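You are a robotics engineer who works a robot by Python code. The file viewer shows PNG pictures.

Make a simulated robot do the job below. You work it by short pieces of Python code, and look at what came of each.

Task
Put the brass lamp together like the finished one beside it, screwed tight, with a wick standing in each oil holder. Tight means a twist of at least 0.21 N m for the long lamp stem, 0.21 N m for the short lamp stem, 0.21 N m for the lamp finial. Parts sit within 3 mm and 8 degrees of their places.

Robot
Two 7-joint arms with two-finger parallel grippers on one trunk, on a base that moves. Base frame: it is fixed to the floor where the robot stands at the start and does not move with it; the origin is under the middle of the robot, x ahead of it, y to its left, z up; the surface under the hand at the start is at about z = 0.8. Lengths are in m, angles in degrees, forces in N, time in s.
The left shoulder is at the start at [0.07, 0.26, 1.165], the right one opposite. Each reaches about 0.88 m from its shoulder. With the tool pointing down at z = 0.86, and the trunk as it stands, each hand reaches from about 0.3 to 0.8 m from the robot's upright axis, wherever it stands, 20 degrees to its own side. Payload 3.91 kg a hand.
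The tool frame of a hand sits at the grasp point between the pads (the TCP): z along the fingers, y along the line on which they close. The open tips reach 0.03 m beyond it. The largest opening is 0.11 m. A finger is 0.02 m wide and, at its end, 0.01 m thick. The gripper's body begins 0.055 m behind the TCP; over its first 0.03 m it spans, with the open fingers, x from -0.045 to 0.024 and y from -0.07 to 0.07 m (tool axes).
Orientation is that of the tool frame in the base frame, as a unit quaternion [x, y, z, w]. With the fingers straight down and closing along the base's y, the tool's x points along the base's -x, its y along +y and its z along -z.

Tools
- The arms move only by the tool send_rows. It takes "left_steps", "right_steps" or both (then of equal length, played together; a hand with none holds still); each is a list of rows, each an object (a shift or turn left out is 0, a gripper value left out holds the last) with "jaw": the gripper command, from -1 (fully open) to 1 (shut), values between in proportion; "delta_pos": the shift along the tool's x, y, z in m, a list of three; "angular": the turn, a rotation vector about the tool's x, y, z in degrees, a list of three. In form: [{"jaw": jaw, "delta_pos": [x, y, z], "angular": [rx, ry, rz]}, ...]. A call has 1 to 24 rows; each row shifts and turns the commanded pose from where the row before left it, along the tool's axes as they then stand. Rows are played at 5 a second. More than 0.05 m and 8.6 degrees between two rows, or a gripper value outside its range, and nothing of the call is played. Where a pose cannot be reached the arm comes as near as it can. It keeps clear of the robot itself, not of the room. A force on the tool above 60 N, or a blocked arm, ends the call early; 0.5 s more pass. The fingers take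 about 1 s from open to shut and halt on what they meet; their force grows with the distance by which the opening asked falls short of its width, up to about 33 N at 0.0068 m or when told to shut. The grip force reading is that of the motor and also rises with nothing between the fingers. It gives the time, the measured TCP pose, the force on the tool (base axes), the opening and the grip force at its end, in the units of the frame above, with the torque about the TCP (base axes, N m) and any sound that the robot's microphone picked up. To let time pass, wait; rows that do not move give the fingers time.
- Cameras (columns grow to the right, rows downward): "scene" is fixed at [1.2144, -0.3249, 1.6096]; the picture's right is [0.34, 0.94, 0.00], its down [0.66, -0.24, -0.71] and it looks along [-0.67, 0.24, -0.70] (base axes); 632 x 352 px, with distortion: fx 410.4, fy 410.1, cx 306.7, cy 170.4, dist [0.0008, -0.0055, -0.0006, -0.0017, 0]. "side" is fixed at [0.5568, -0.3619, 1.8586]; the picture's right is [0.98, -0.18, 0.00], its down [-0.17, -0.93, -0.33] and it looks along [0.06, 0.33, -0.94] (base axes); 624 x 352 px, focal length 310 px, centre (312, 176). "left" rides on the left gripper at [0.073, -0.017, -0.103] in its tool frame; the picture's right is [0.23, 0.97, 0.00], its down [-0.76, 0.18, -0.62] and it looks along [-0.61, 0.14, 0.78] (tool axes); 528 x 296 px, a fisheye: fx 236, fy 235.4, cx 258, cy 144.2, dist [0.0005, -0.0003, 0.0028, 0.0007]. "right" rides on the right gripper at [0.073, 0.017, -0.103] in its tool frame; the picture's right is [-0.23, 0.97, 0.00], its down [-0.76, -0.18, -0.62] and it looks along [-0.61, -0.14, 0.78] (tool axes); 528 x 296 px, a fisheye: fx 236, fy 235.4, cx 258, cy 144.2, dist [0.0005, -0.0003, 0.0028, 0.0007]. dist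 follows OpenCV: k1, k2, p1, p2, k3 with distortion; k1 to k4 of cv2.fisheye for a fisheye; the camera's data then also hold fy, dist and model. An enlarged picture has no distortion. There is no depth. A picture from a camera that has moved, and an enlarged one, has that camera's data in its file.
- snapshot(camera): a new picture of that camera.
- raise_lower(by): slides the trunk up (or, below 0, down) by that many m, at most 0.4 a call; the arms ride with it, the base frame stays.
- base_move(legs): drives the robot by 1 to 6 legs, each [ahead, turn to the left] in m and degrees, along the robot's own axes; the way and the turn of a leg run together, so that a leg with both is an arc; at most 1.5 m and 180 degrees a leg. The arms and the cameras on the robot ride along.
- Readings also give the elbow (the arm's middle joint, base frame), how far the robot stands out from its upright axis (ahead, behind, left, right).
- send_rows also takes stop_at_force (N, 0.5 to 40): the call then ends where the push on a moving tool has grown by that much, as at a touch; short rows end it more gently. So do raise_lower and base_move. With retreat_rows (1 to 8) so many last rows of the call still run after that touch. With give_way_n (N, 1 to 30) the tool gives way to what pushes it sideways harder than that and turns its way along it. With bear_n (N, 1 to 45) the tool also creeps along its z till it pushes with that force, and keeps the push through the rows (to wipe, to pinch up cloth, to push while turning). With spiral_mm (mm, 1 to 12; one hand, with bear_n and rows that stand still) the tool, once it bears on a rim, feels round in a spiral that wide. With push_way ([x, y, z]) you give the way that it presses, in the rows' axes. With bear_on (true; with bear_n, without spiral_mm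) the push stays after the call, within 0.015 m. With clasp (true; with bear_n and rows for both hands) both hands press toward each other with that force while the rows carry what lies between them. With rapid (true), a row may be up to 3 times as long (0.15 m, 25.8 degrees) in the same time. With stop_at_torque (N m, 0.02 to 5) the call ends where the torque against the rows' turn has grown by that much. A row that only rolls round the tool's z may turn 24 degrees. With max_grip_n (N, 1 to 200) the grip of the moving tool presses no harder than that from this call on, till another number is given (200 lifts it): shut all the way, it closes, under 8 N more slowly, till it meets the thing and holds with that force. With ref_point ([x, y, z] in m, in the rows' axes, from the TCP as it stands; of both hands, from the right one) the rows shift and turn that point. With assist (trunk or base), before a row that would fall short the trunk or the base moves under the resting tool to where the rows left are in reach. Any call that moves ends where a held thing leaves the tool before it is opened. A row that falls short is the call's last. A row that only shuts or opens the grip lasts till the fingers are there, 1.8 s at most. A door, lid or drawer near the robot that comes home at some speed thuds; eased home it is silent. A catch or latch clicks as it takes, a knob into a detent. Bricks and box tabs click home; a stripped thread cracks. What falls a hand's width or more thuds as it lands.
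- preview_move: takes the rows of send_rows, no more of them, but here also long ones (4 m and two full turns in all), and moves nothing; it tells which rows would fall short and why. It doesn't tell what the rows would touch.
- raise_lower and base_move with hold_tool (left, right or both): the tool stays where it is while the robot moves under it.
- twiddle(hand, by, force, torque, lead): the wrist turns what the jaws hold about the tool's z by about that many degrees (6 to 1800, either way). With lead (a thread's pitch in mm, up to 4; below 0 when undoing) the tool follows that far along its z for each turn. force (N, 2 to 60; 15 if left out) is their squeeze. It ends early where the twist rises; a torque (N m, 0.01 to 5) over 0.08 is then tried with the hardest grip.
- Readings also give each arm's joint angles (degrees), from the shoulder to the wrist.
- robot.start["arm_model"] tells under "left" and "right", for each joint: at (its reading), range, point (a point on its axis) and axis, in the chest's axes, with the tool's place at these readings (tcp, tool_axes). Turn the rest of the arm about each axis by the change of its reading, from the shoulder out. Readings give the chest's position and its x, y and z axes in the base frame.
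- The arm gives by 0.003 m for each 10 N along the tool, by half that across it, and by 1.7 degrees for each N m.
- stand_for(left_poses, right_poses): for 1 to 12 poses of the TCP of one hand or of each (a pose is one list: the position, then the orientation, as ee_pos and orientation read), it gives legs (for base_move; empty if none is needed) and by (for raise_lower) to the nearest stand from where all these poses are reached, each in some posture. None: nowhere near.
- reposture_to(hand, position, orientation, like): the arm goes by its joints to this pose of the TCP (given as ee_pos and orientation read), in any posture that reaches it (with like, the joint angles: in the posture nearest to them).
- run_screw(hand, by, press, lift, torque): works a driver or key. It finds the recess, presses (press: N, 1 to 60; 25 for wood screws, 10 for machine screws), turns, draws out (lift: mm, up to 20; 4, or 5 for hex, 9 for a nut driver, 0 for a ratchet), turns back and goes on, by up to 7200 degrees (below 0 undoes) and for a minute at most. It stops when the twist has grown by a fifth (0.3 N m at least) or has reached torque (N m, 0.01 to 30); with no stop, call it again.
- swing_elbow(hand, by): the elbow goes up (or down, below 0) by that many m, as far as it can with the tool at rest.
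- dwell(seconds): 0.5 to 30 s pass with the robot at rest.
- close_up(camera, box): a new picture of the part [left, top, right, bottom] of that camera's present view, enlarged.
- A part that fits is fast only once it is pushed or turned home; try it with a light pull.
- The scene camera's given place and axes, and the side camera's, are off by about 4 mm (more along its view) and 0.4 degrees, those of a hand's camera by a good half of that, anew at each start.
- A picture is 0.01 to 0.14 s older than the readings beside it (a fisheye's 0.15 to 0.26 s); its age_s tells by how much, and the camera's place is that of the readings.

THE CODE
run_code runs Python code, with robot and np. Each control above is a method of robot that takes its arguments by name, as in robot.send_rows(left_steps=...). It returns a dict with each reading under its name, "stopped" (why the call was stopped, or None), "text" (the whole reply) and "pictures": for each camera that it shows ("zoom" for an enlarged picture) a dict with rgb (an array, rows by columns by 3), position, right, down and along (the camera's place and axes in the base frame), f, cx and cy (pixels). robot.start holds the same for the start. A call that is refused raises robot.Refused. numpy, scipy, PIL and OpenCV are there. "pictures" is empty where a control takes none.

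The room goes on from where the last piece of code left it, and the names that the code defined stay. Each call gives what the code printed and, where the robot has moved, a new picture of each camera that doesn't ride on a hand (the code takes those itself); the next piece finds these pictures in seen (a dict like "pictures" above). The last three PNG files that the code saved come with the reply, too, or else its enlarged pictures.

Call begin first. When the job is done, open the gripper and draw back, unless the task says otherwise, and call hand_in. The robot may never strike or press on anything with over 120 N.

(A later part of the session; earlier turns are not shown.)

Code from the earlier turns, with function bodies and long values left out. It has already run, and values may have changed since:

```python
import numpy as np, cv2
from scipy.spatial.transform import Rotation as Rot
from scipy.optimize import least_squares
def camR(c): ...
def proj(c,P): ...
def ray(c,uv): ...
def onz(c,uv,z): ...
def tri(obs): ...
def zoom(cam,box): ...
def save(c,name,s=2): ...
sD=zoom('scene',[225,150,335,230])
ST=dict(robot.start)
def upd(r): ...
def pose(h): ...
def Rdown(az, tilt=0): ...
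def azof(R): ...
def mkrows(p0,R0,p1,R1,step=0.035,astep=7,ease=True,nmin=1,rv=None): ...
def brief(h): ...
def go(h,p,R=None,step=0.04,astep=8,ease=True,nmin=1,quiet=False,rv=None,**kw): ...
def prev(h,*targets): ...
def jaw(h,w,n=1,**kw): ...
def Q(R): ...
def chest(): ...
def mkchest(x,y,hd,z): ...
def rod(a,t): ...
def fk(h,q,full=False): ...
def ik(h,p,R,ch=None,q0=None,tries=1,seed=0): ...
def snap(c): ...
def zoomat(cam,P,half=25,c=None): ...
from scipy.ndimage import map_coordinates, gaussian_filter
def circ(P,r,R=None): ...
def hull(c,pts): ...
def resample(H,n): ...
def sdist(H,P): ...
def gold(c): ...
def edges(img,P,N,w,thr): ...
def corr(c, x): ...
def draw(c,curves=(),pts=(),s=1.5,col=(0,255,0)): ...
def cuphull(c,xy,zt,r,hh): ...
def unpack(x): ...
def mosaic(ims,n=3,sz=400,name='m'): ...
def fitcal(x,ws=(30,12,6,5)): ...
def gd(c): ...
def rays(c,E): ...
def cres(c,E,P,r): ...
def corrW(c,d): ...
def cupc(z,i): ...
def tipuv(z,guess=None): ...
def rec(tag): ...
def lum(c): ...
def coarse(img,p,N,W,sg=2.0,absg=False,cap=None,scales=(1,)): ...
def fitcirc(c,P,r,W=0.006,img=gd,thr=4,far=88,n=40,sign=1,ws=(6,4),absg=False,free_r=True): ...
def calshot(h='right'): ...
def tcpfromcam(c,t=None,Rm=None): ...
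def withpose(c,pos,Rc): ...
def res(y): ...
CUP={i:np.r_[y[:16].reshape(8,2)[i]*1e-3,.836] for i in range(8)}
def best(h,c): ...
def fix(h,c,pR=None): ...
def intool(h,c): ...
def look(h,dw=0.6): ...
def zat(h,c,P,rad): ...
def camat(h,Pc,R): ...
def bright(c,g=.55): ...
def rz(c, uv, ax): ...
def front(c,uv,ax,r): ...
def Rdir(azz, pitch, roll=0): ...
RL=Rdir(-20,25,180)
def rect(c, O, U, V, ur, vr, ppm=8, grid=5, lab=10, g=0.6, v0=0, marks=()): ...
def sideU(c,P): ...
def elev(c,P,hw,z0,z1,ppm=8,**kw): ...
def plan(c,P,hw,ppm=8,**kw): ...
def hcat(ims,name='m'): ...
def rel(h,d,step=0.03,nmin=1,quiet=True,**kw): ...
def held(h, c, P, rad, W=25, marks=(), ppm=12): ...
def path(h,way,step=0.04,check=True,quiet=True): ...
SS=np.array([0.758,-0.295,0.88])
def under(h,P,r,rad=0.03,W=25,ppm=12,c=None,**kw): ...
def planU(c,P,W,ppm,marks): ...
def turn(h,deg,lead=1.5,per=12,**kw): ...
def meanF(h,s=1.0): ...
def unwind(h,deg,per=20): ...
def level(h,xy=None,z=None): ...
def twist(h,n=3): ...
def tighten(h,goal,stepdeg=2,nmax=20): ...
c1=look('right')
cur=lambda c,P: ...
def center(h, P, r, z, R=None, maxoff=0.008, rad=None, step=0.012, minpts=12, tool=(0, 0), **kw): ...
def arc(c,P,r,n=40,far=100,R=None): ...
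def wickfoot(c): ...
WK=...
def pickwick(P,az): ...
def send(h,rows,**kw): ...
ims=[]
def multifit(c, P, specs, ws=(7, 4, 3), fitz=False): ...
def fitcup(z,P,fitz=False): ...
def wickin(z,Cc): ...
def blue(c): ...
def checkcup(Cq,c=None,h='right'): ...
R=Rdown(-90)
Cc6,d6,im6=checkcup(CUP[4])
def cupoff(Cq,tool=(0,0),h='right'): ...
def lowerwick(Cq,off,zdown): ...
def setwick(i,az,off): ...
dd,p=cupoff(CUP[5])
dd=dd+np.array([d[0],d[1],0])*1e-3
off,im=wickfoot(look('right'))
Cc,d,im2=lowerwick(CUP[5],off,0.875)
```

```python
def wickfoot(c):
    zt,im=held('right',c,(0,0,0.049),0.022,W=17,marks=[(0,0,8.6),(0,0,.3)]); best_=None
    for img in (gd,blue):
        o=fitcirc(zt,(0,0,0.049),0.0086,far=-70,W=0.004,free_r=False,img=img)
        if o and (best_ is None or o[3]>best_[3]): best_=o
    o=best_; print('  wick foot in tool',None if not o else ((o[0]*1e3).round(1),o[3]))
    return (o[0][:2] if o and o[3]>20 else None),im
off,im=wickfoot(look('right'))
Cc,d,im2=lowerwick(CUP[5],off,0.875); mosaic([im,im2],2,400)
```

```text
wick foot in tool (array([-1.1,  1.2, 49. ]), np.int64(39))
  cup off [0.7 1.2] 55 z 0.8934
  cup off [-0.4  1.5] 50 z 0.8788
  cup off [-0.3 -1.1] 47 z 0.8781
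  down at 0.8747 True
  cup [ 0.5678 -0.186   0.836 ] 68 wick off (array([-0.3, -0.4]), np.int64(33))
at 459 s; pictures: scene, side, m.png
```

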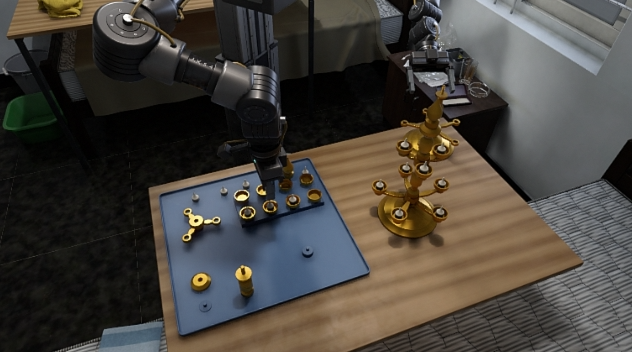

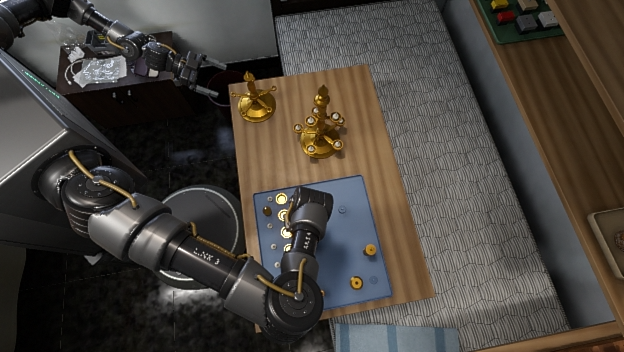

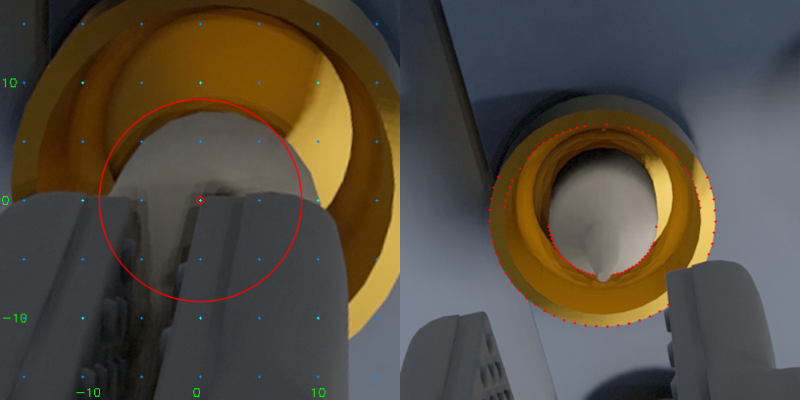

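```python
def pickwick(P,az,op=0.03):
    R=Rdown(az); p0,R0=pose('right'); P=np.array([P[0],P[1],.8165]); jaw('right',op)
    path('right',[((*p0[:2],max(0.925,p0[2])),R0),((*P[:2],0.925),R),((*P[:2],0.888),R)])
    P,im=center('right',P,.00875,0.873,R)
    o,O,im2,z=under('right',P,.00875,W=17); d=np.zeros(3)
    if o and o[3]>15 and abs(o[1]-.00875)<.0005: d=o[0]-O
    d[2]=0.855-z['tcp'][0][2]
    jaw('right',0.017)
    r=rel('right',d,step=0.004,ease=False,stop_at_force=4)
    if r['stopped']: raise RuntimeError('touch on the way down')
    jaw('right',0.002,n=2); w=ST['right_opening']; print('  grip',w,ST['right_grasp_force'])
    rel('right',(0,0,0.025),step=0.012)
    if not 0.002<w<0.007: raise RuntimeError('grip')
    off,im3=wickfoot(look('right'))
    if off is None: mosaic([im,im2,im3]); raise RuntimeError('foot')
    return off,im3
ims=[]
for w,i,a1,a2 in [('we',7,-20,-20),('wd',0,-10,-10),('wc',1,0,0)]:
    off,im=pickwick(WK[w],a1); ims.append(im); ims.append(setwick(i,a2,off))
mosaic(ims,6,260)
```

```text
right p=[ 0.4623 -0.3569  0.8857] az=-19.8 z=[-0.003  0.007 -1.   ] F=[0.3, -0.4, -0.5] T=[-0.01, 0.03, 0.01] open=0.0299 g=0.0 q=[46.2, 101.5, -108.0, 119.7, -30.0, -17.8, -25.7] stop=None elbow [0.4186, -0.4766, 1.3498]
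fit [ 0.4567 -0.3566  0.8165] 8.71 36 offset mm [-5.9  0.2  0. ] tcp [ 0.4626 -0.3573  0.8864] [-0.     0.007 -1.   ]
fit [ 0.4568 -0.3565  0.8165] 8.77 36 offset mm [0.1 0.9 0. ] tcp [ 0.4564 -0.3571  0.8733] [ 0.006 -0.005 -1.   ]
  grip 0.0038 32.9
  wick foot in tool (array([ 0.8,  0.4, 49. ]), np.int64(37))
right p=[ 0.5674 -0.0726  0.8891] az=-20.0 z=[-0.005  0.007 -1.   ] F=[-0.8, 0.0, 0.2] T=[-0.01, -0.02, 0.0] open=0.0036 g=32.3 q=[68.5, 61.4, -97.8, 109.0, -67.1, -17.9, 13.1] stop=None elbow [0.5621, -0.2902, 1.2511]
  cup off [-0.2  1.5] 52 z 0.8889
  cup off [0.1 0.1] 50 z 0.8806
  down at 0.8741 False
  cup [ 0.5676 -0.0709  0.836 ] 65 wick off (array([ 1. , -0.6]), np.int64(31))
right p=[ 0.4661 -0.2865  0.8895] az=-9.6 z=[-0.004  0.    -1.   ] F=[0.5, -0.2, 0.7] T=[-0.02, 0.01, 0.03] open=0.0299 g=0.2 q=[52.5, 94.1, -105.5, 125.4, -41.8, -24.9, -22.4] stop=None elbow [0.4489, -0.4605, 1.3216]
fit [ 0.4599 -0.2834  0.8165] 8.75 36 offset mm [-5.5  3.3  0. ] tcp [ 0.4657 -0.2867  0.8891] [-0.004 -0.    -1.   ]
fit [ 0.4596 -0.2834  0.8165] 8.76 36 offset mm [ 0.4 -0.3  0. ] tcp [ 0.459 -0.283  0.874] [ 0.005 -0.002 -1.   ]
  grip 0.0037 33.0
  wick foot in tool (array([-0., -1., 49.]), np.int64(39))
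right p=[ 0.5085 -0.2436  0.8901] az=-9.8 z=[-0.002 -0.004 -1.   ] F=[0.1, 0.1, 0.9] T=[-0.02, 0.0, -0.01] open=0.0037 g=32.8 q=[51.9, 87.2, -95.0, 121.3, -52.3, -22.3, -15.4] stop=None elbow [0.478, -0.433, 1.2949]
  cup off [ 0.  -2.5] 58 z 0.8902
  cup off [ 0.2 -0.2] 55 z 0.8792
  down at 0.8744 True
  cup [ 0.5082 -0.2467  0.836 ] 61 wick off (array([ 0.4, -0.9]), np.int64(36))
right p=[ 0.4588 -0.225   0.8896] az=0.2 z=[-0.004 -0.    -1.   ] F=[0.8, 0.1, -0.6] T=[-0.02, 0.01, 0.01] open=0.0297 g=0.0 q=[47.4, 85.1, -94.1, 129.7, -52.8, -30.4, -17.6] stop=None elbow [0.4836, -0.4267, 1.2846]
fit [ 0.4558 -0.224   0.8165] 8.76 36 offset mm [-3.1  0.3  0. ] tcp [ 0.4591 -0.2244  0.89  ] [-0.004  0.001 -1.   ]
fit [ 0.4571 -0.2236  0.8165] 8.71 36 offset mm [ 0.4 -0.7  0. ] tcp [ 0.4569 -0.223   0.8729] [-0.002  0.002 -1.   ]
  grip 0.004 33.5
  wick foot in tool (array([-1.8,  1.4, 49. ]), np.int64(36))
right p=[ 0.5073 -0.1879  0.8901] az=-0.2 z=[-0.002  0.002 -1.   ] F=[-0.4, -0.3, -0.1] T=[0.03, 0.02, 0.0] open=0.004 g=33.8 q=[53.9, 79.1, -91.5, 122.7, -60.8, -24.4, -14.1] stop=None elbow [0.5086, -0.3969, 1.2669]
  cup off [1.5 0.5] 57 z 0.8906
  cup off [0.4 0.4] 51 z 0.8796
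  down at 0.8737 True
  cup [ 0.5085 -0.1874  0.836 ] 57 wick off (array([ 0.3, -2.2]), np.int64(36))
at 525 s; pictures: scene, side, m.png
```

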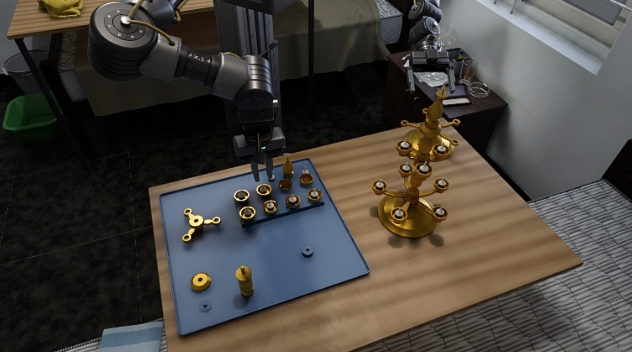

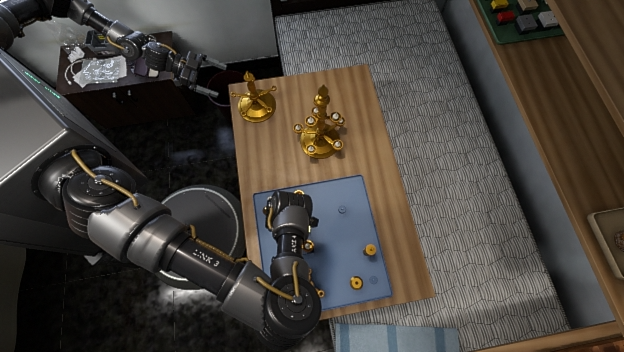

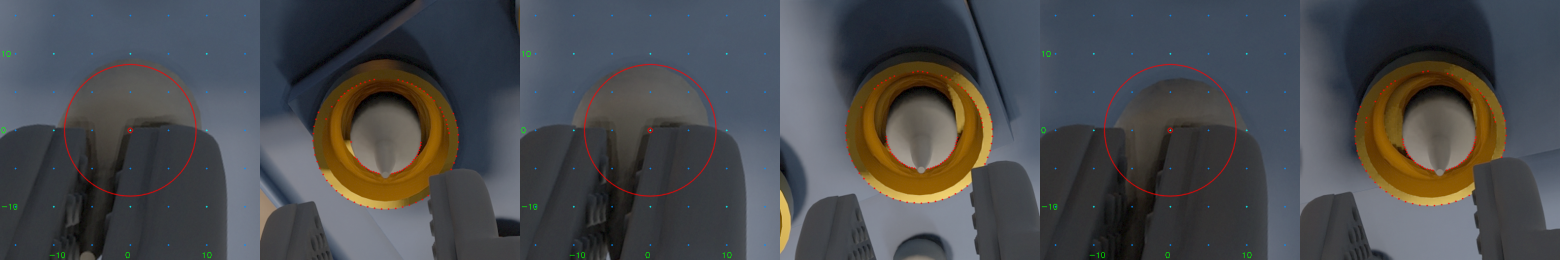

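```python
def lowerwick(Cq,off,zdown):
    for k in range(3):
        d,p=cupoff(Cq,off)
        if np.linalg.norm(d)<0.0006 and p[2]<zdown+.006: break
        d[2]=min(0,zdown+.003-p[2]); rel('right',d,step=0.005)
    r=rel('right',(0,0,zdown-pose('right')[0][2]),step=0.001,ease=False,stop_at_force=2.5); print('  down at',pose('right')[0][2],bool(r['stopped']))
    if pose('right')[0][2]>zdown+.0035: raise RuntimeError('stopped high')
    jaw('right',0.022); rel('right',(0,0,0.035),step=0.012)
    return checkcup(Cq)
def recenter(Cq,zdown=0.875):
    Cc,d,im=checkcup(Cq); dd,p=cupoff(Cq); dd=dd+np.array([d[0],d[1],0])*1e-3; dd[2]=zdown+.008-p[2]
    rel('right',dd,step=0.008); 
    dd,p=cupoff(Cq); dd=dd+np.array([d[0],d[1],0])*1e-3; dd[2]=zdown+.0005-p[2]
    rel('right',dd,step=0.004,ease=False,stop_at_force=4)
    jaw('right',0.002,n=2); print(ST['right_opening']); rel('right',(0,0,0.015),step=0.008)
    off,im=wickfoot(look('right'))
    return lowerwick(Cq,off,zdown)
Cc,d,im=recenter(CUP[1])
path('right',[((0.50,-0.15,0.935),Rdown(0)),((0.48,-0.11,0.925),Rdown(0))])
c1=look('right'); F0=np.array([0.454,-0.1045,0.84]); zf1=zat('right',c1,F0,0.06)
path('right',[((0.46,-0.14,0.925),Rdown(-90,10))])
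c2=look('right'); zf2=zat('right',c2,F0,0.06)
mosaic([im,bright(zf1),bright(zf2)],3,528)
```

```text
cup [ 0.5084 -0.1874  0.836 ] 55 wick off (array([ 0.4, -2.2]), np.int64(36))
  cup off [-1.7 -1. ] 59 z 0.9095
  cup off [-0.8  2.4] 50 z 0.8831
0.0038
  wick foot in tool (array([-0.2, -0.9, 49. ]), np.int64(36))
  cup off [0.9 1.4] 42 z 0.888
  cup off [-1.1  0.3] 47 z 0.8789
  cup off [-0.3 -0. ] 50 z 0.8779
  down at 0.8755 False
  cup [ 0.5078 -0.1871  0.836 ] 65 wick off (array([-0.7,  0.1]), np.int64(36))
right p=[ 0.479  -0.1096  0.9268] az=0.3 z=[ 0.002 -0.002 -1.   ] F=[-1.1, 0.3, 0.0] T=[-0.01, -0.01, 0.01] open=0.0216 g=0.0 q=[65.6, 67.0, -93.7, 133.0, -76.8, -24.8, 11.6] stop=None elbow [0.5525, -0.3239, 1.249]
right p=[ 0.4603 -0.1387  0.9246] az=-90.1 z=[ 0.     0.166 -0.986] F=[0.0, 0.1, 0.9] T=[0.01, -0.01, 0.0] open=0.0216 g=0.1 q=[58.1, 80.6, -94.8, 135.9, -55.5, -28.2, 82.5] stop=None elbow [0.5065, -0.3982, 1.2761]
at 546 s; pictures: scene, side, m.png
```

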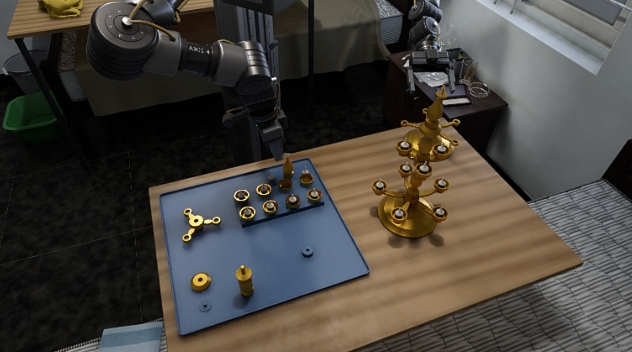

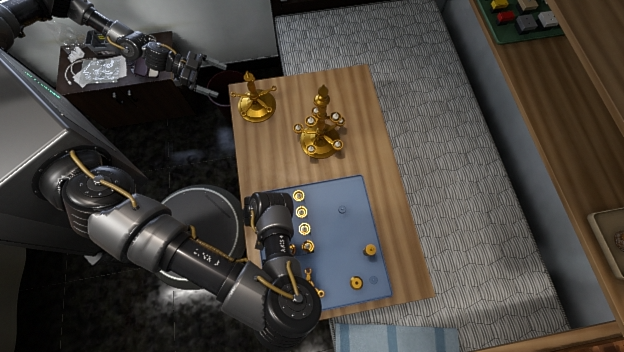

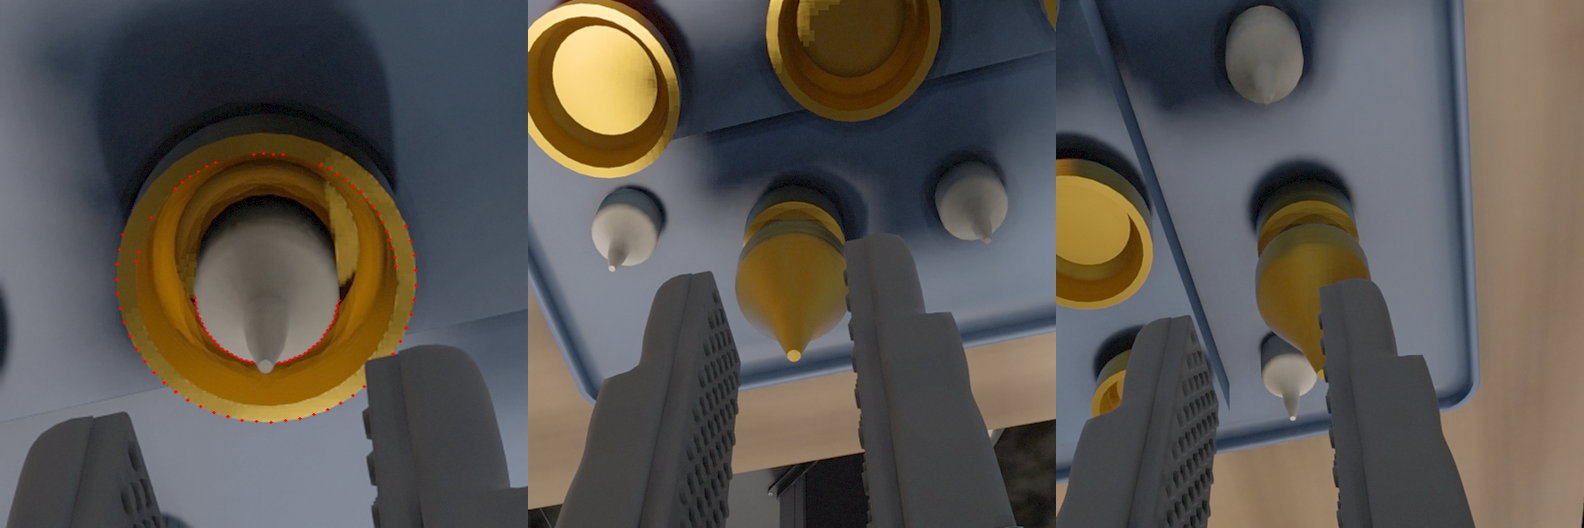

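```python
FT,e=tri([(zf1,(794-528,356)),(zf2,(1321-1056,375))]); print('finial',FT,e)
Pa,e=tri([(zf1,(612-528,269)),(zf2,(1293-1056,418))]); print('wa',Pa,e)
Pb,e=tri([(zf1,(988-528,241)),(zf2,(1268-1056,100))]); print('wb',Pb,e)
print(rz(zf2,(1256-1056,280),FT),rz(zf1,(736-528,285),FT))
hcat([elev(zf2,FT,25,795,880,8),elev(zf1,FT,25,795,880,8),elev(sD,FT-[0.0037,0,0],25,795,880,8)])
```

```text
finial [ 0.454  -0.1047  0.8724] [0.0003 0.0003]
wa [ 0.4676 -0.0613  0.838 ] [0.0002 0.0002]
wb [ 0.4543 -0.153   0.8384] [0.0001 0.0001]
(np.float64(14.0), np.float64(833.5)) (np.float64(14.4), np.float64(844.0))
at 546 s; pictures: m.png
```

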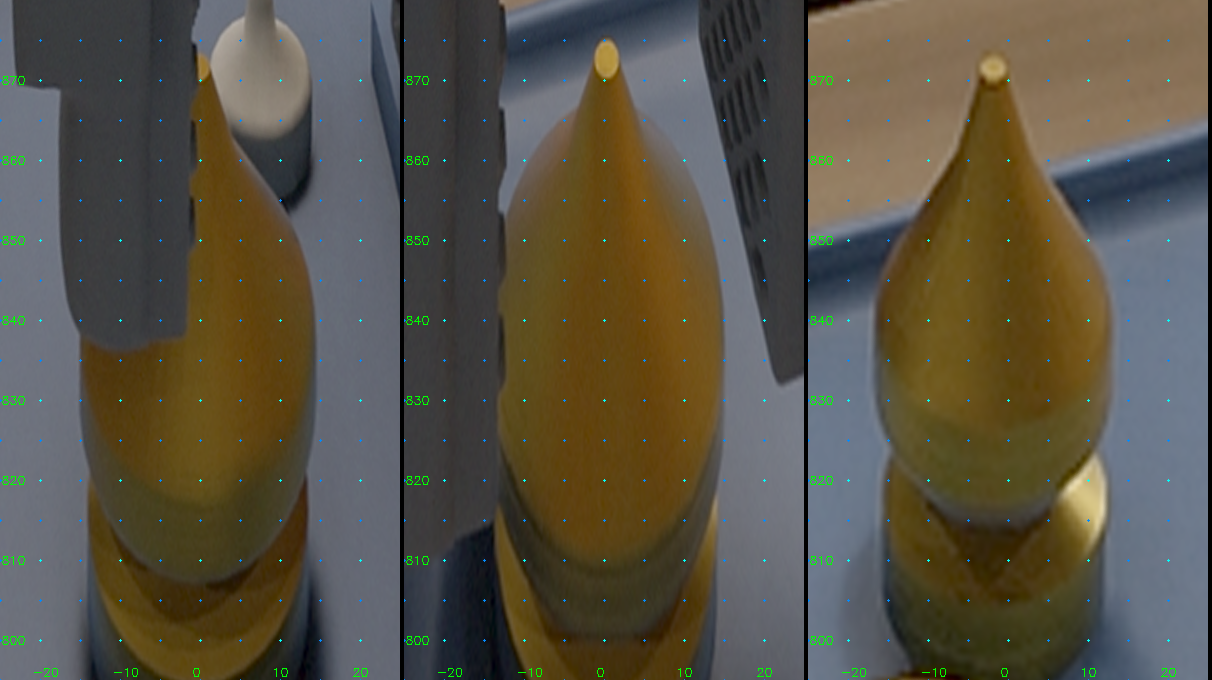

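```python
ims=[]
for P,i,a1,op in [(Pb,2,0,0.026),(Pa,3,12,0.024)]:
    off,im=pickwick(P,a1,op); ims.append(im); ims.append(setwick(i,a1,off))
ims.append(zoom('scene',[225,150,335,230]))
mosaic(ims[:4],4,330); save(ims[4],'s',1.5)
```

```text
right p=[ 0.4536 -0.1531  0.8879] az=0.0 z=[ 0.002  0.    -1.   ] F=[-0.8, -0.7, -0.9] T=[0.01, 0.02, 0.03] open=0.0254 g=0.0 q=[54.8, 72.0, -95.8, 131.3, -64.9, -33.4, 0.7] stop=None elbow [0.5264, -0.3617, 1.2396]
fit [ 0.4523 -0.1537  0.8165] 8.84 36 offset mm [-1.6 -1.   0. ] tcp [ 0.4536 -0.1528  0.8874] [ 0.003  0.001 -1.   ]
fit [ 0.4538 -0.1534  0.8165] 8.77 36 offset mm [0.5 0.7 0. ] tcp [ 0.4531 -0.1541  0.8736] [ 0.003 -0.    -1.   ]
  grip 0.0042 33.1
  wick foot in tool (array([-0.1, -0.5, 49. ]), np.int64(39))
right p=[ 0.5091 -0.1312  0.8916] az=0.5 z=[ 0.  0. -1.] F=[-0.1, 0.8, -0.1] T=[-0.01, -0.01, 0.01] open=0.0042 g=33.2 q=[59.5, 70.0, -93.3, 122.6, -67.3, -25.5, -4.3] stop=None elbow [0.5368, -0.3482, 1.2486]
  cup off [-1.   0.2] 57 z 0.8908
  cup off [ 0.3 -0.5] 51 z 0.8778
  down at 0.8759 False
  cup [ 0.5079 -0.1297  0.836 ] 68 wick off (array([-0.5, -0.5]), np.int64(36))
right p=[ 0.4698 -0.0617  0.8853] az=11.9 z=[ 0.002 -0.002 -1.   ] F=[-0.1, 0.4, 0.7] T=[0.0, 0.0, -0.01] open=0.0241 g=0.0 q=[69.6, 55.8, -106.9, 125.6, -67.9, -28.6, 2.3] stop=None elbow [0.5715, -0.2564, 1.2363]
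fit [ 0.4667 -0.06    0.8165] 8.77 35 offset mm [-2.4  0.7  0. ] tcp [ 0.4691 -0.0606  0.8859] [-0.    -0.002 -1.   ]
fit [ 0.4666 -0.0601  0.8165] 8.82 34 offset mm [-1.3 -0.2  0. ] tcp [ 0.4679 -0.0598  0.8723] [ 0.    -0.002 -1.   ]
  grip 0.0034 33.2
  wick foot in tool (array([ 1. ,  0.3, 49. ]), np.int64(38))
right p=[ 0.507  -0.0733  0.8892] az=12.6 z=[-0.     0.004 -1.   ] F=[-1.6, -1.8, -0.5] T=[0.03, 0.04, 0.04] open=0.0033 g=33.3 q=[71.5, 59.9, -107.3, 120.3, -64.6, -24.3, -7.9] stop=None elbow [0.569, -0.2812, 1.2523]
  cup off [-1.3  1.6] 53 z 0.8897
  cup off [-0.2 -0.3] 57 z 0.8782
  down at 0.8747 True
  cup [ 0.5071 -0.0718  0.836 ] 73 wick off (array([-0.9, -0.1]), np.int64(37))
at 587 s; pictures: scene, side, m.png, s.png
```

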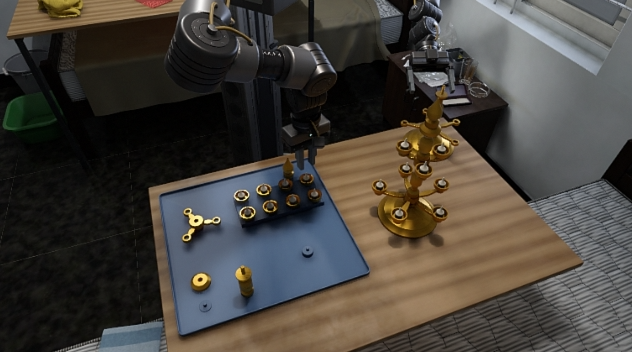

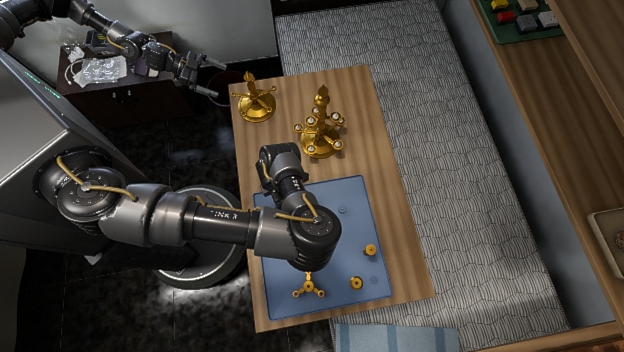

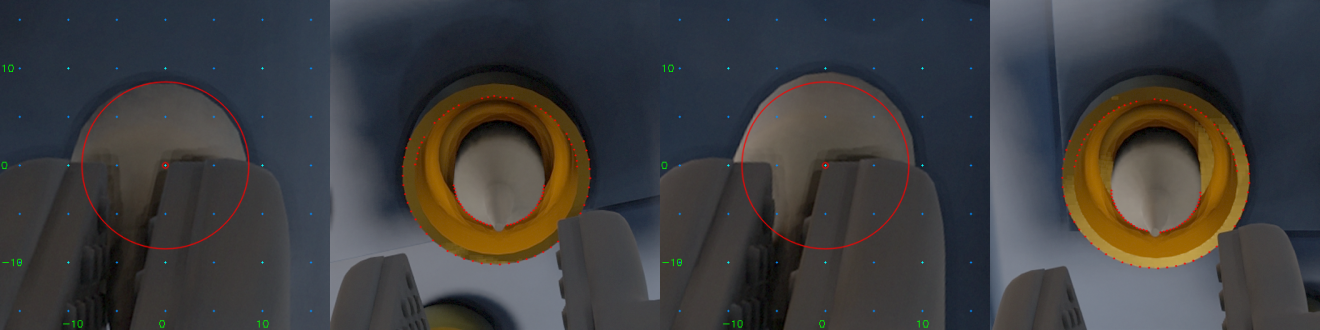

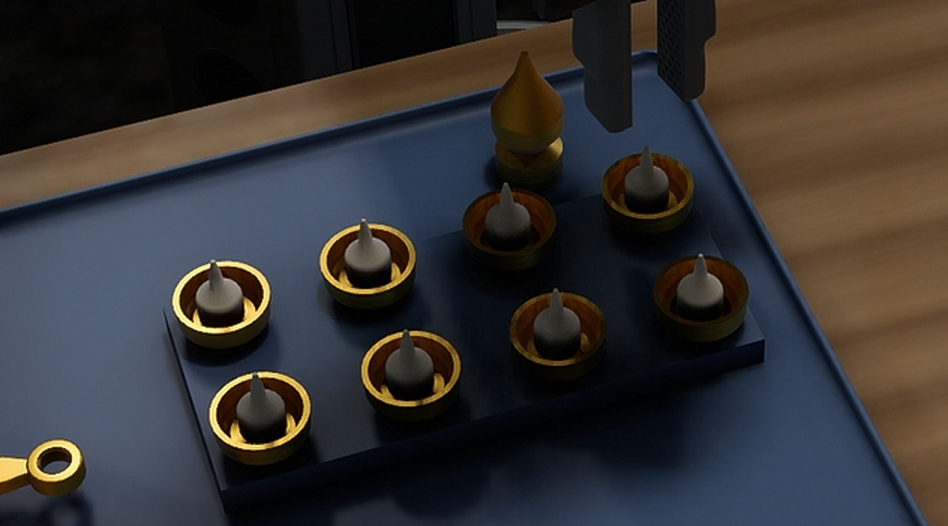

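```python
AX=np.array([0.4690,0.3281]); RING={k:np.array([*(AX+0.080*np.array([np.cos(np.radians(a)),np.sin(np.radians(a))])),0.8665]) for k,a in enumerate(90+72*np.arange(5))}
RAZ={0:90,1:162,2:-126,3:-54,4:18}
for hd,z in [(38.5,1.33),(44,1.33),(44,1.28),(48,1.3)]:
    print('---',hd,z)
    for k in range(5): print(k,RING[k],ik('right',[*RING[k][:2],0.90],Rdown(RAZ[k]),mkchest(0,0,hd,z),q0=[90,0,-110,70,-60,10,24-RAZ[k]]))
    for i in (0,3,4,7): print('cup',i,ik('right',[*CUP[i][:2],0.93],Rdown(45),mkchest(0,0,hd,z)))
    print('mid',ik('right',[0.48,0.03,0.96],Rdown(45),mkchest(0,0,hd,z)))
```

```text
--- 38.5 1.33
0 [0.469  0.4081 0.8665] (array([  82.,  -23., -147.,   31.,  -47.,   38.,  -68.]), 0.6, 0.0, array([0.38, 0.18, 1.25]))
1 [0.3929 0.3528 0.8665] (array([  83.,  -12., -119.,   62.,  -62.,    6., -137.]), 0.0, 11.0, array([0.43, 0.14, 1.27]))
2 [0.422  0.2634 0.8665] (array([  81.,    5., -111.,   84.,  -68.,   -7.,  153.]), 0.0, 16.0, array([0.51, 0.07, 1.26]))
3 [0.516  0.2634 0.8665] (array([  83.,    8., -115.,   70.,  -64.,    2.,   66.]), 0.0, 20.0, array([0.53, 0.05, 1.27]))
4 [0.5451 0.3528 0.8665] (array([  81.,  -14., -140.,   29.,  -53.,   35.,  -10.]), 0.0, 7.0, array([0.42, 0.15, 1.25]))
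cup 0 (array([  4.,  91., -41., 126., -58., -20., -67.]), 0.0, 18.0, array([ 0.47, -0.44,  1.32]))
cup 3 (array([  83.,   60., -114.,  126.,  -66.,  -20.,  -35.]), 0.0, 18.0, array([ 0.58, -0.28,  1.29]))
cup 4 (array([ 39.,  88., -69., 114., -63., -13., -73.]), 0.0, 21.0, array([ 0.48, -0.43,  1.3 ]))
cup 7 (array([  83.,   62., -111.,  114.,  -66.,  -14.,  -46.]), 0.0, 18.0, array([ 0.57, -0.28,  1.29]))
mid (array([  93.,   40., -120.,  125.,  -65.,  -14.,  -15.]), 0.0, 19.0, array([ 0.6 , -0.15,  1.33]))
--- 44 1.33
0 [0.469  0.4081 0.8665] (array([  81.,  -14., -127.,   33.,  -61.,   23.,  -80.]), 0.0, 9.0, array([0.4 , 0.19, 1.25]))
1 [0.3929 0.3528 0.8665] (array([  84.,   -4., -118.,   71.,  -62.,    3., -131.]), 0.0, 19.0, array([0.46, 0.16, 1.28]))
2 [0.422  0.2634 0.8665] (array([  81.,   12., -111.,   91.,  -67.,   -9.,  158.]), 0.0, 14.0, array([0.53, 0.08, 1.26]))
3 [0.516  0.2634 0.8665] (array([  83.,   17., -115.,   78.,  -63.,   -1.,   71.]), 0.0, 21.0, array([0.55, 0.06, 1.27]))
4 [0.5451 0.3528 0.8665] (array([  80.,   -1., -117.,   40.,  -65.,   13.,  -18.]), 0.0, 19.0, array([0.47, 0.14, 1.25]))
cup 0 (array([ 20.,  99., -70., 127., -43., -20., -69.]), 0.0, 17.0, array([ 0.49, -0.41,  1.36]))
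cup 3 (array([  78.,   69., -110.,  129.,  -67.,  -23.,  -35.]), 0.0, 15.0, array([ 0.58, -0.28,  1.29]))
cup 4 (array([ 19.,  97., -62., 117., -48., -12., -73.]), 0.0, 27.0, array([ 0.5 , -0.41,  1.35]))
cup 7 (array([  78.,   71., -107.,  118.,  -67.,  -16.,  -47.]), 0.0, 17.0, array([ 0.58, -0.29,  1.29]))
mid (array([  92.,   48., -121.,  130.,  -66.,  -17.,  -13.]), 0.0, 14.0, array([ 0.61, -0.14,  1.32]))
--- 44 1.28
0 [0.469  0.4081 0.8665] (array([  87.,  -10., -122.,   43.,  -65.,   20.,  -77.]), 0.0, 13.0, array([0.43, 0.18, 1.24]))
1 [0.3929 0.3528 0.8665] (array([  91.,   -3., -119.,   78.,  -62.,    7., -126.]), 0.0, 20.0, array([0.47, 0.16, 1.27]))
2 [0.422  0.2634 0.8665] (array([  89.,   12., -113.,   97.,  -67.,   -4.,  164.]), 0.0, 8.0, array([0.54, 0.08, 1.26]))
3 [0.516  0.2634 0.8665] (array([  91.,   17., -117.,   85.,  -63.,    3.,   76.]), 0.0, 21.0, array([0.56, 0.06, 1.27]))
4 [0.5451 0.3528 0.8665] (array([  88.,    2., -119.,   51.,  -65.,   16.,  -11.]), 0.0, 19.0, array([0.49, 0.13, 1.25]))
cup 0 (array([ 22., 105., -65., 133., -48., -15., -65.]), 0.0, 11.0, array([ 0.48, -0.42,  1.35]))
cup 3 (array([  93.,   70., -118.,  135.,  -71.,  -17.,  -28.]), 0.0, 9.0, array([ 0.58, -0.28,  1.27]))
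cup 4 (array([ 23., 102., -59., 122., -54.,  -8., -70.]), 0.0, 22.0, array([ 0.49, -0.41,  1.34]))
cup 7 (array([  93.,   72., -114.,  123.,  -71.,  -11.,  -42.]), 0.0, 13.0, array([ 0.58, -0.29,  1.27]))
mid (array([ 102.,   48., -123.,  135.,  -67.,  -11.,   -8.]), 0.0, 9.0, array([ 0.61, -0.14,  1.32]))
--- 48 1.3
0 [0.469  0.4081 0.8665] (array([  85.,   -3., -118.,   50.,  -65.,   13.,  -75.]), 0.0, 19.0, array([0.46, 0.19, 1.25]))
1 [0.3929 0.3528 0.8665] (array([  89.,    2., -119.,   81.,  -61.,    3., -124.]), 0.0, 23.0, array([0.49, 0.17, 1.28]))
2 [0.422  0.2634 0.8665] (array([  86.,   18., -113.,   99.,  -67.,   -8.,  165.]), 0.0, 7.0, array([0.55, 0.09, 1.26]))
3 [0.516  0.2634 0.8665] (array([  88.,   23., -116.,   88.,  -63.,   -1.,   77.]), 0.0, 21.0, array([0.57, 0.06, 1.27]))
4 [0.5451 0.3528 0.8665] (array([  86.,    9., -117.,   57.,  -65.,   11.,   -9.]), 0.0, 19.0, array([0.52, 0.14, 1.26]))
cup 0 (array([ 20., 108., -76., 131., -35., -18., -70.]), 0.0, 13.0, array([ 0.5 , -0.39,  1.39]))
cup 3 (array([  82.,   77., -110.,  136.,  -71.,  -21.,  -31.]), 0.0, 8.0, array([ 0.58, -0.28,  1.27]))
cup 4 (array([ 24., 106., -72., 121., -42.,  -9., -73.]), 0.0, 23.0, array([ 0.5 , -0.39,  1.37]))
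cup 7 (array([  81.,   79., -105.,  124.,  -71.,  -14.,  -44.]), 0.0, 13.0, array([ 0.58, -0.29,  1.28]))
mid (array([  98.,   54., -123.,  137.,  -68.,  -15.,   -9.]), 0.0, 7.0, array([ 0.62, -0.13,  1.32]))
at 587 s; pictures: none, as the robot has not moved
```

```python
rel('right',(0,0,0.04),step=0.02)
print(prev('left',(pose('left')[0]+[-0.09,0.0,0],RL)))
go('left',pose('left')[0]+[-0.09,0.0,0],RL)
upd(robot.base_move(legs=[[0,5.5]])); print(ST['robot x, y, heading']); print(brief('left'),ST['left_elbow']); print(brief('right'))
def pickcup(i,az):
    R=Rdown(az); p0,R0=pose('right'); Cq=CUP[i]; jaw('right',0.05)
    path('right',[((*p0[:2],max(0.94,p0[2])),R0),((*Cq[:2],0.94),R),((*Cq[:2],0.895),R)])
    d,p=cupoff(Cq); d[2]=0.872-p[2]; p0,_=pose('right'); go('right',p0+d,R,step=0.012,quiet=True)
    d,p=cupoff(Cq); d[2]=0.856-p[2]
    r=rel('right',d,step=0.004,ease=False,stop_at_force=4)
    if r['stopped']: raise RuntimeError('touch on the way down')
    for k in range(2):
        d,p=cupoff(Cq)
        if abs(d@R[:,1])<0.0007 and np.linalg.norm(d)<0.0015: break
        rel('right',d)
    jaw('right',0.041)
    send('right',[{'jaw':1}],max_grip_n=20); w=ST['right_opening']; print('  grip',w,ST['right_grasp_force'],ST['right_contact_force'])
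    r=rel('right',(0,0,0.02),step=0.004,ease=False,stop_at_force=8)
    if r['stopped']: raise RuntimeError('stuck')
    rel('right',(0,0,0.02),step=0.012)
    return heldcup()
def heldcup():
    c=look('right'); zt,im=held('right',c,(0,0,0.02),0.035,W=24,ppm=9,marks=[(0,0,18.35),(0,0,.3)])
    best_=None
    for z0 in (0.018,0.02,0.022):
        o=fitcirc(zt,(0,0,z0),.01835,far=110,free_r=False,sign=1)
        if o is None: continue
        P,E,n=multifit(zt,o[0],[(.01835,0,60,gd,1,4),(.0159,0,-80,lum,0,3),(.0159,0,80,lum,0,3)],fitz=True)
        if best_ is None or n>best_[2]: best_=(P,E,n)
    P,E,n=best_; o=fitcirc(zt,P-[0,0,.0015],.00875,img=blue,W=0.004,free_r=False,thr=4)
    print('  cup in tool',(P*1e3).round(1),n,'wick',None if not o else ((o[0]-P)[:2]*1e3).round(1),ST['right_contact_force'])
    return P,draw(bright(zt),[],E,1)
Pt,im=pickcup(7,45); save(im,'m',1.5)
```

```text
every row is in reach
left p=[0.2483 0.3933 0.9192] az=159.8 z=[ 0.852 -0.313 -0.42 ] F=[0.1, 0.3, 0.0] T=[-0.03, 0.0, 0.02] open=0.1103 g=0.0 q=[55.5, 52.6, -114.5, 113.7, 19.6, -8.9, 52.1] stop=None
[-0.0025, 0.0004, 43.9]
left p=[0.2101 0.4148 0.9194] az=165.3 z=[ 0.875 -0.231 -0.426] F=[0.2, -0.4, -0.1] T=[0.0, -0.03, 0.04] open=0.1103 g=0.1 q=[55.8, 52.6, -114.5, 113.9, 19.0, -9.3, 52.3] stop=None [-0.1795, 0.5795, 1.1714]
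right p=[ 0.5085 -0.024   0.9502] az=17.8 z=[ 0.001  0.004 -1.   ] F=[-0.1, 0.0, -0.1] T=[-0.01, 0.01, -0.01] open=0.0223 g=0.0 q=[81.5, 61.8, -106.7, 129.3, -73.0, -18.4, 1.2] stop=None
right p=[ 0.5675 -0.071   0.8943] az=44.7 z=[ 0.003  0.003 -1.   ] F=[-1.3, 0.6, -0.2] T=[0.0, 0.0, -0.05] open=0.0501 g=0.1 q=[73.7, 68.8, -107.0, 114.2, -62.1, -18.2, -49.2] stop=None elbow [0.5782, -0.2814, 1.2698]
  cup off [-0.7 -0.8] 71 z 0.8946
  cup off [0.9 0.5] 71 z 0.8711
  cup off [-0.1  1.7] 71 z 0.8558
  cup off [-0.6 -0.1] 65 z 0.8551
  grip 0.0364 19.4 [0.3, 0.1, 0.7]
  cup in tool [-1.  -0.2 20.6] 101 wick [0.1 1.2] [0.0, -0.1, 0.0]
at 605 s; pictures: scene, side, m.png
```

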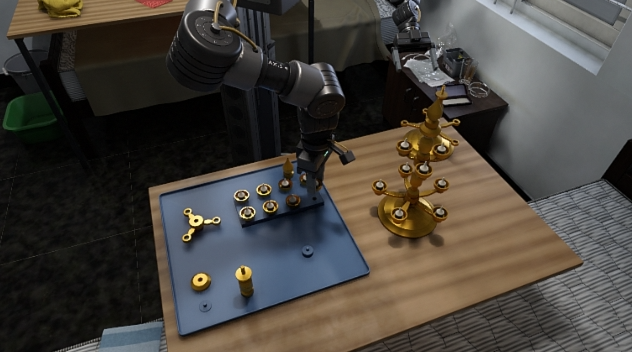

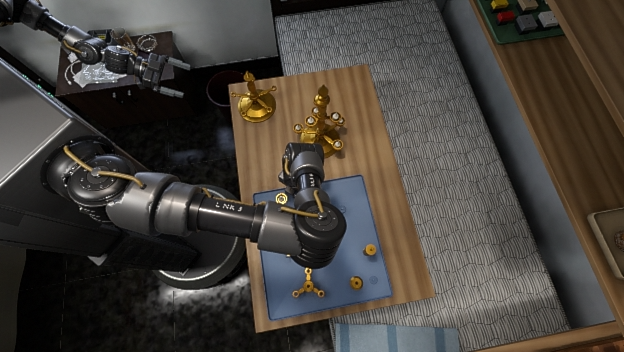

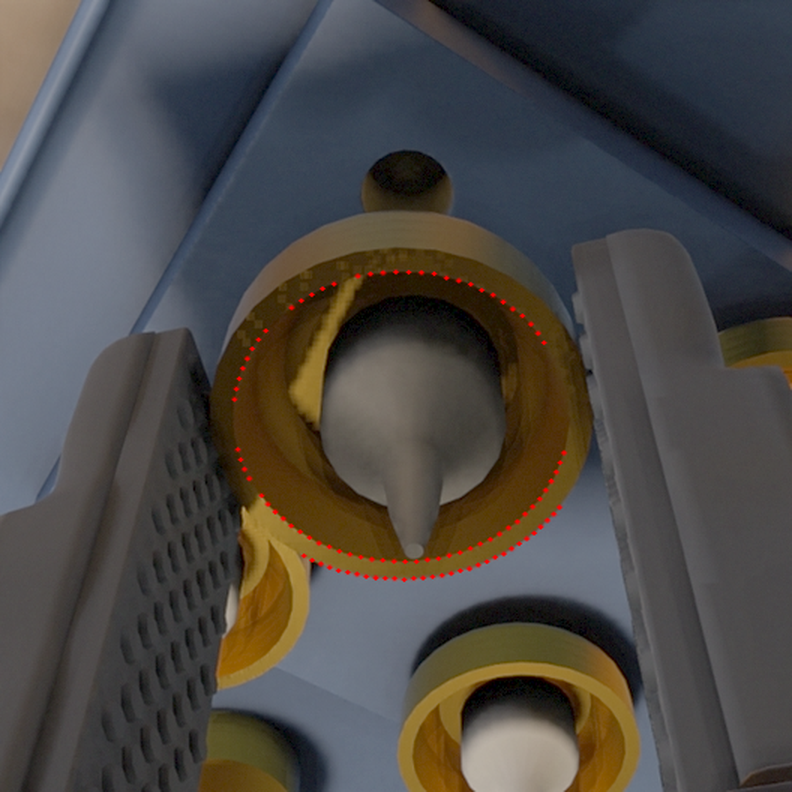

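```python
MX=np.array([0.682,0.135])
OBS={'m1':(MX,0.10,0.8,0.91),'m2':(MX,0.022,0.9,1.157),'m3':(MX,0.066,0.98,1.035),'stem':(AX,0.017,0.86,0.985),'stud':(AX,0.005,0.98,1.012),'finial':(FT[:2],0.015,0.8,0.873),'short':(SS[:2],0.017,0.8,0.906)}
def hand_pts(w=0.06,below=0.03):
    P=[(x,s*y,z,0.0) for x in (-.011,.011) for s in (1,-1) for y,z in ((w/2+.01,.03),(w/2+.01,.01),(w/2+.018,-.005),(w/2+.018,-.03),(w/2+.018,-.055))]
    P+=[(x,y,z,0.0) for x in (-.026,.026) for y in np.linspace(-.072,.072,9) for z in (-.055,-.085,-.12)]
    P+=[(-.046,y,z,0.0) for y in (-.025,0,.025) for z in (-.055,-.085,-.12)]
    P+=[(0,0,z,0.055) for z in (-.16,-.2,-.24)]+[(.088,.02,-.115,.03),(.06,.012,-.135,.02),(0,0,below,0.0),(0,0,-.055,0)]
    return np.array(P)
def clearance(way,h='right',below=0.03,skip=(),start=None):
    p0,R0=pose(h) if start is None else start; H=hand_pts(ST[h+'_opening'],below); best_=(9,None,None)
    for p,R in way:
        rv=Rot.from_matrix(R0.T@R).as_rotvec(); p=np.array(p,float)
        for t in np.linspace(0,1,25):
            X=p0+(p-p0)*t+H[:,:3]@(R0@Rot.from_rotvec(rv*t).as_matrix()).T
            for k,(a,r,z0,z1) in OBS.items():
                if k in skip: continue
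                dr=np.maximum(np.linalg.norm(X[:,:2]-a,axis=1)-r,0); dv=np.maximum(np.maximum(z0-X[:,2],X[:,2]-z1),0)
                d=np.hypot(dr,dv)-H[:,3]; j=d.argmin()
                if d[j]<best_[0]: best_=(round(float(d[j]),3),k,H[j,:3].round(3).tolist(),(p0+(p-p0)*t).round(3).tolist())
        p0,R0=p,R
    return best_
def spath(way,below=0.03,minc=0.012,skip=(),step=0.03):
    cl_=clearance(way,below=below,skip=skip); print('  clearance',cl_)
    if cl_[0]<minc: raise RuntimeError('too close')
    path('right',way,step=step)
def toring(P,az,ztop=1.075,hover=0.105):
    p0,R0=pose('right'); a0=azof(R0); R=Rdown(az)
    amid=np.clip(az,-60,60)
    spath([((*p0[:2],0.95),R0),((0.51,-0.03,0.99),Rdown(np.clip(a0,-60,60))),((0.455,0.13,1.06),Rdown(np.clip(a0,-60,60))),((0.44,0.23,ztop),Rdown(amid)),((*P[:2],ztop),R),((*P[:2],P[2]+hover),R)],below=0.052)
toring(RING[4],18)
def ringoff(P,tool=(0,0),c=None):
    if c is None: c=look('right')
    z=zat('right',c,P,0.022); p,R=c['tcp']; O=p+R[:,2]*(P[2]-p[2])/R[2,2]+R@np.array([tool[0],tool[1],0])
    return z,O,plan(z,O,16,14,marks=[(0,0,10),(0,0,5.3),(0,0,.3)])
z,O,im=ringoff(RING[4],Pt[:2]); hcat([im,bright(z['rgb'])])
```

```text
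clearance (0.032, 'stud', [-0.046, 0.0, -0.055], [0.545, 0.353, 0.972])
right p=[0.5452 0.3523 0.9707] az=17.8 z=[ 0.004  0.003 -1.   ] F=[0.4, -0.1, -1.2] T=[-0.01, -0.01, 0.02] open=0.0364 g=19.4 q=[93.2, 2.3, -124.9, 57.3, -61.1, 20.5, -4.7] stop=None elbow [0.4969, 0.1287, 1.3304]
at 616 s; pictures: scene, side, m.png
```

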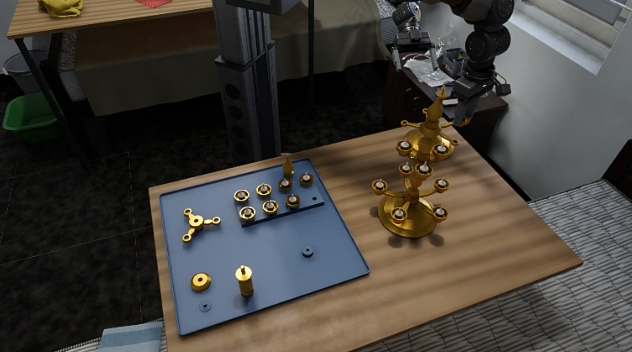

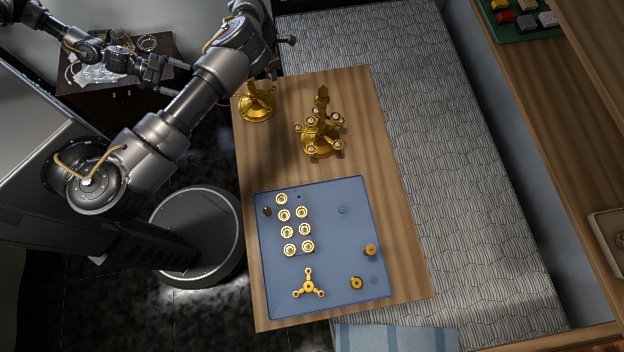

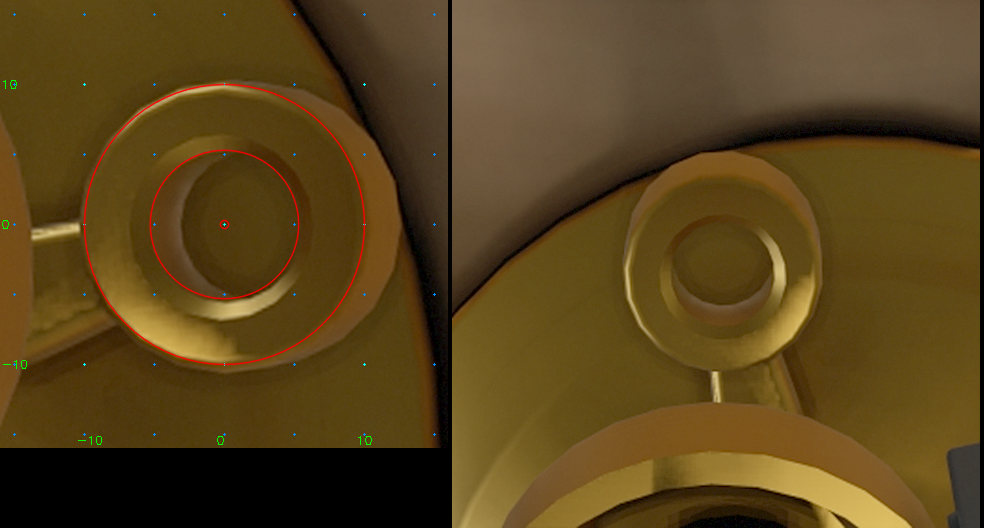

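```python
rel('right',(-0.0002,-0.0002,0.9215-z['tcp'][0][2]),step=0.015,quiet=False)
z,O,im=ringoff(RING[4],Pt[:2]); print(O)
cl=look('left'); a=zat('left',cl,RING[4]+[0,0,.015],.045)
hcat([im,bright(z['rgb']),elev(a,RING[4],30,845,920,7)])
```

```text
right p=[0.5443 0.3515 0.923 ] az=17.8 z=[ 0.006  0.003 -1.   ] F=[0.3, 0.4, -1.3] T=[0.03, 0.01, 0.0] open=0.0364 g=19.7 q=[87.7, 0.4, -126.8, 51.7, -58.1, 19.6, -6.4] stop=None
[0.5443 0.3515 0.8665]
at 618 s; pictures: scene, side, m.png
```

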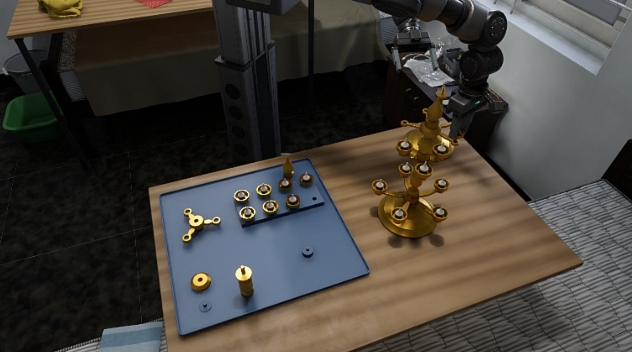

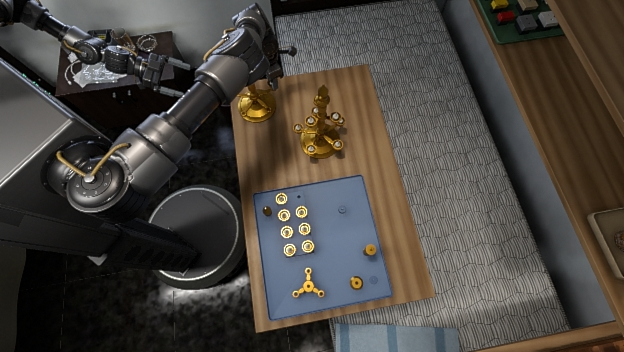

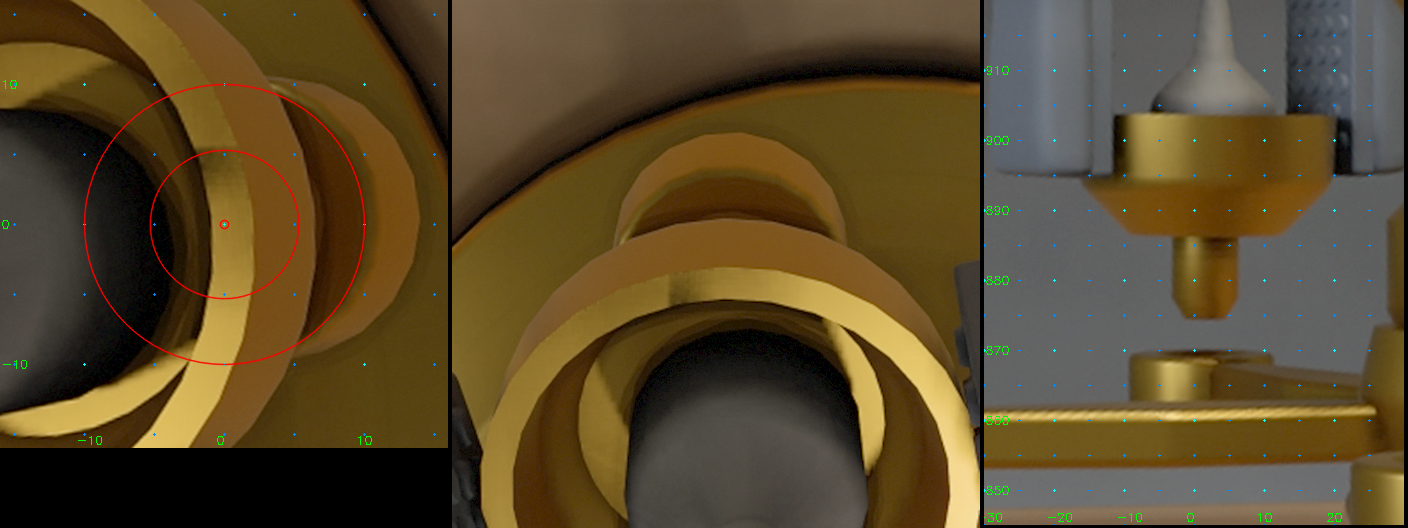

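```python
rel('right',(0.0003,0.0005,-0.003))
r=rel('right',(0,0,-0.018),step=0.0012,ease=False,stop_at_force=4,quiet=False)
cl=look('left'); print(brief('right')); a=zat('left',cl,RING[4]+[0,0,.015],.045)
hcat([elev(a,RING[4],30,845,920,7)])
```

```text
right p=[0.5449 0.3527 0.9074] az=17.8 z=[ 0.006  0.003 -1.   ] F=[-0.2, -0.1, 0.1] T=[-0.02, -0.02, -0.01] open=0.0364 g=19.3 q=[85.6, -0.9, -128.0, 48.0, -57.1, 20.4, -7.6] stop=stopped in row 14 (right hand): the force on the tool changed by as much as was asked; the commanded pose now lies on the row's line, as far along as the tool got
right p=[0.5449 0.3527 0.9074] az=17.8 z=[ 0.006  0.003 -1.   ] F=[-0.4, -0.8, 0.2] T=[-0.07, 0.01, 0.01] open=0.0364 g=19.6 q=[85.6, -0.9, -128.0, 48.0, -57.1, 20.4, -7.6] stop=None
at 623 s; pictures: scene, side, m.png
```

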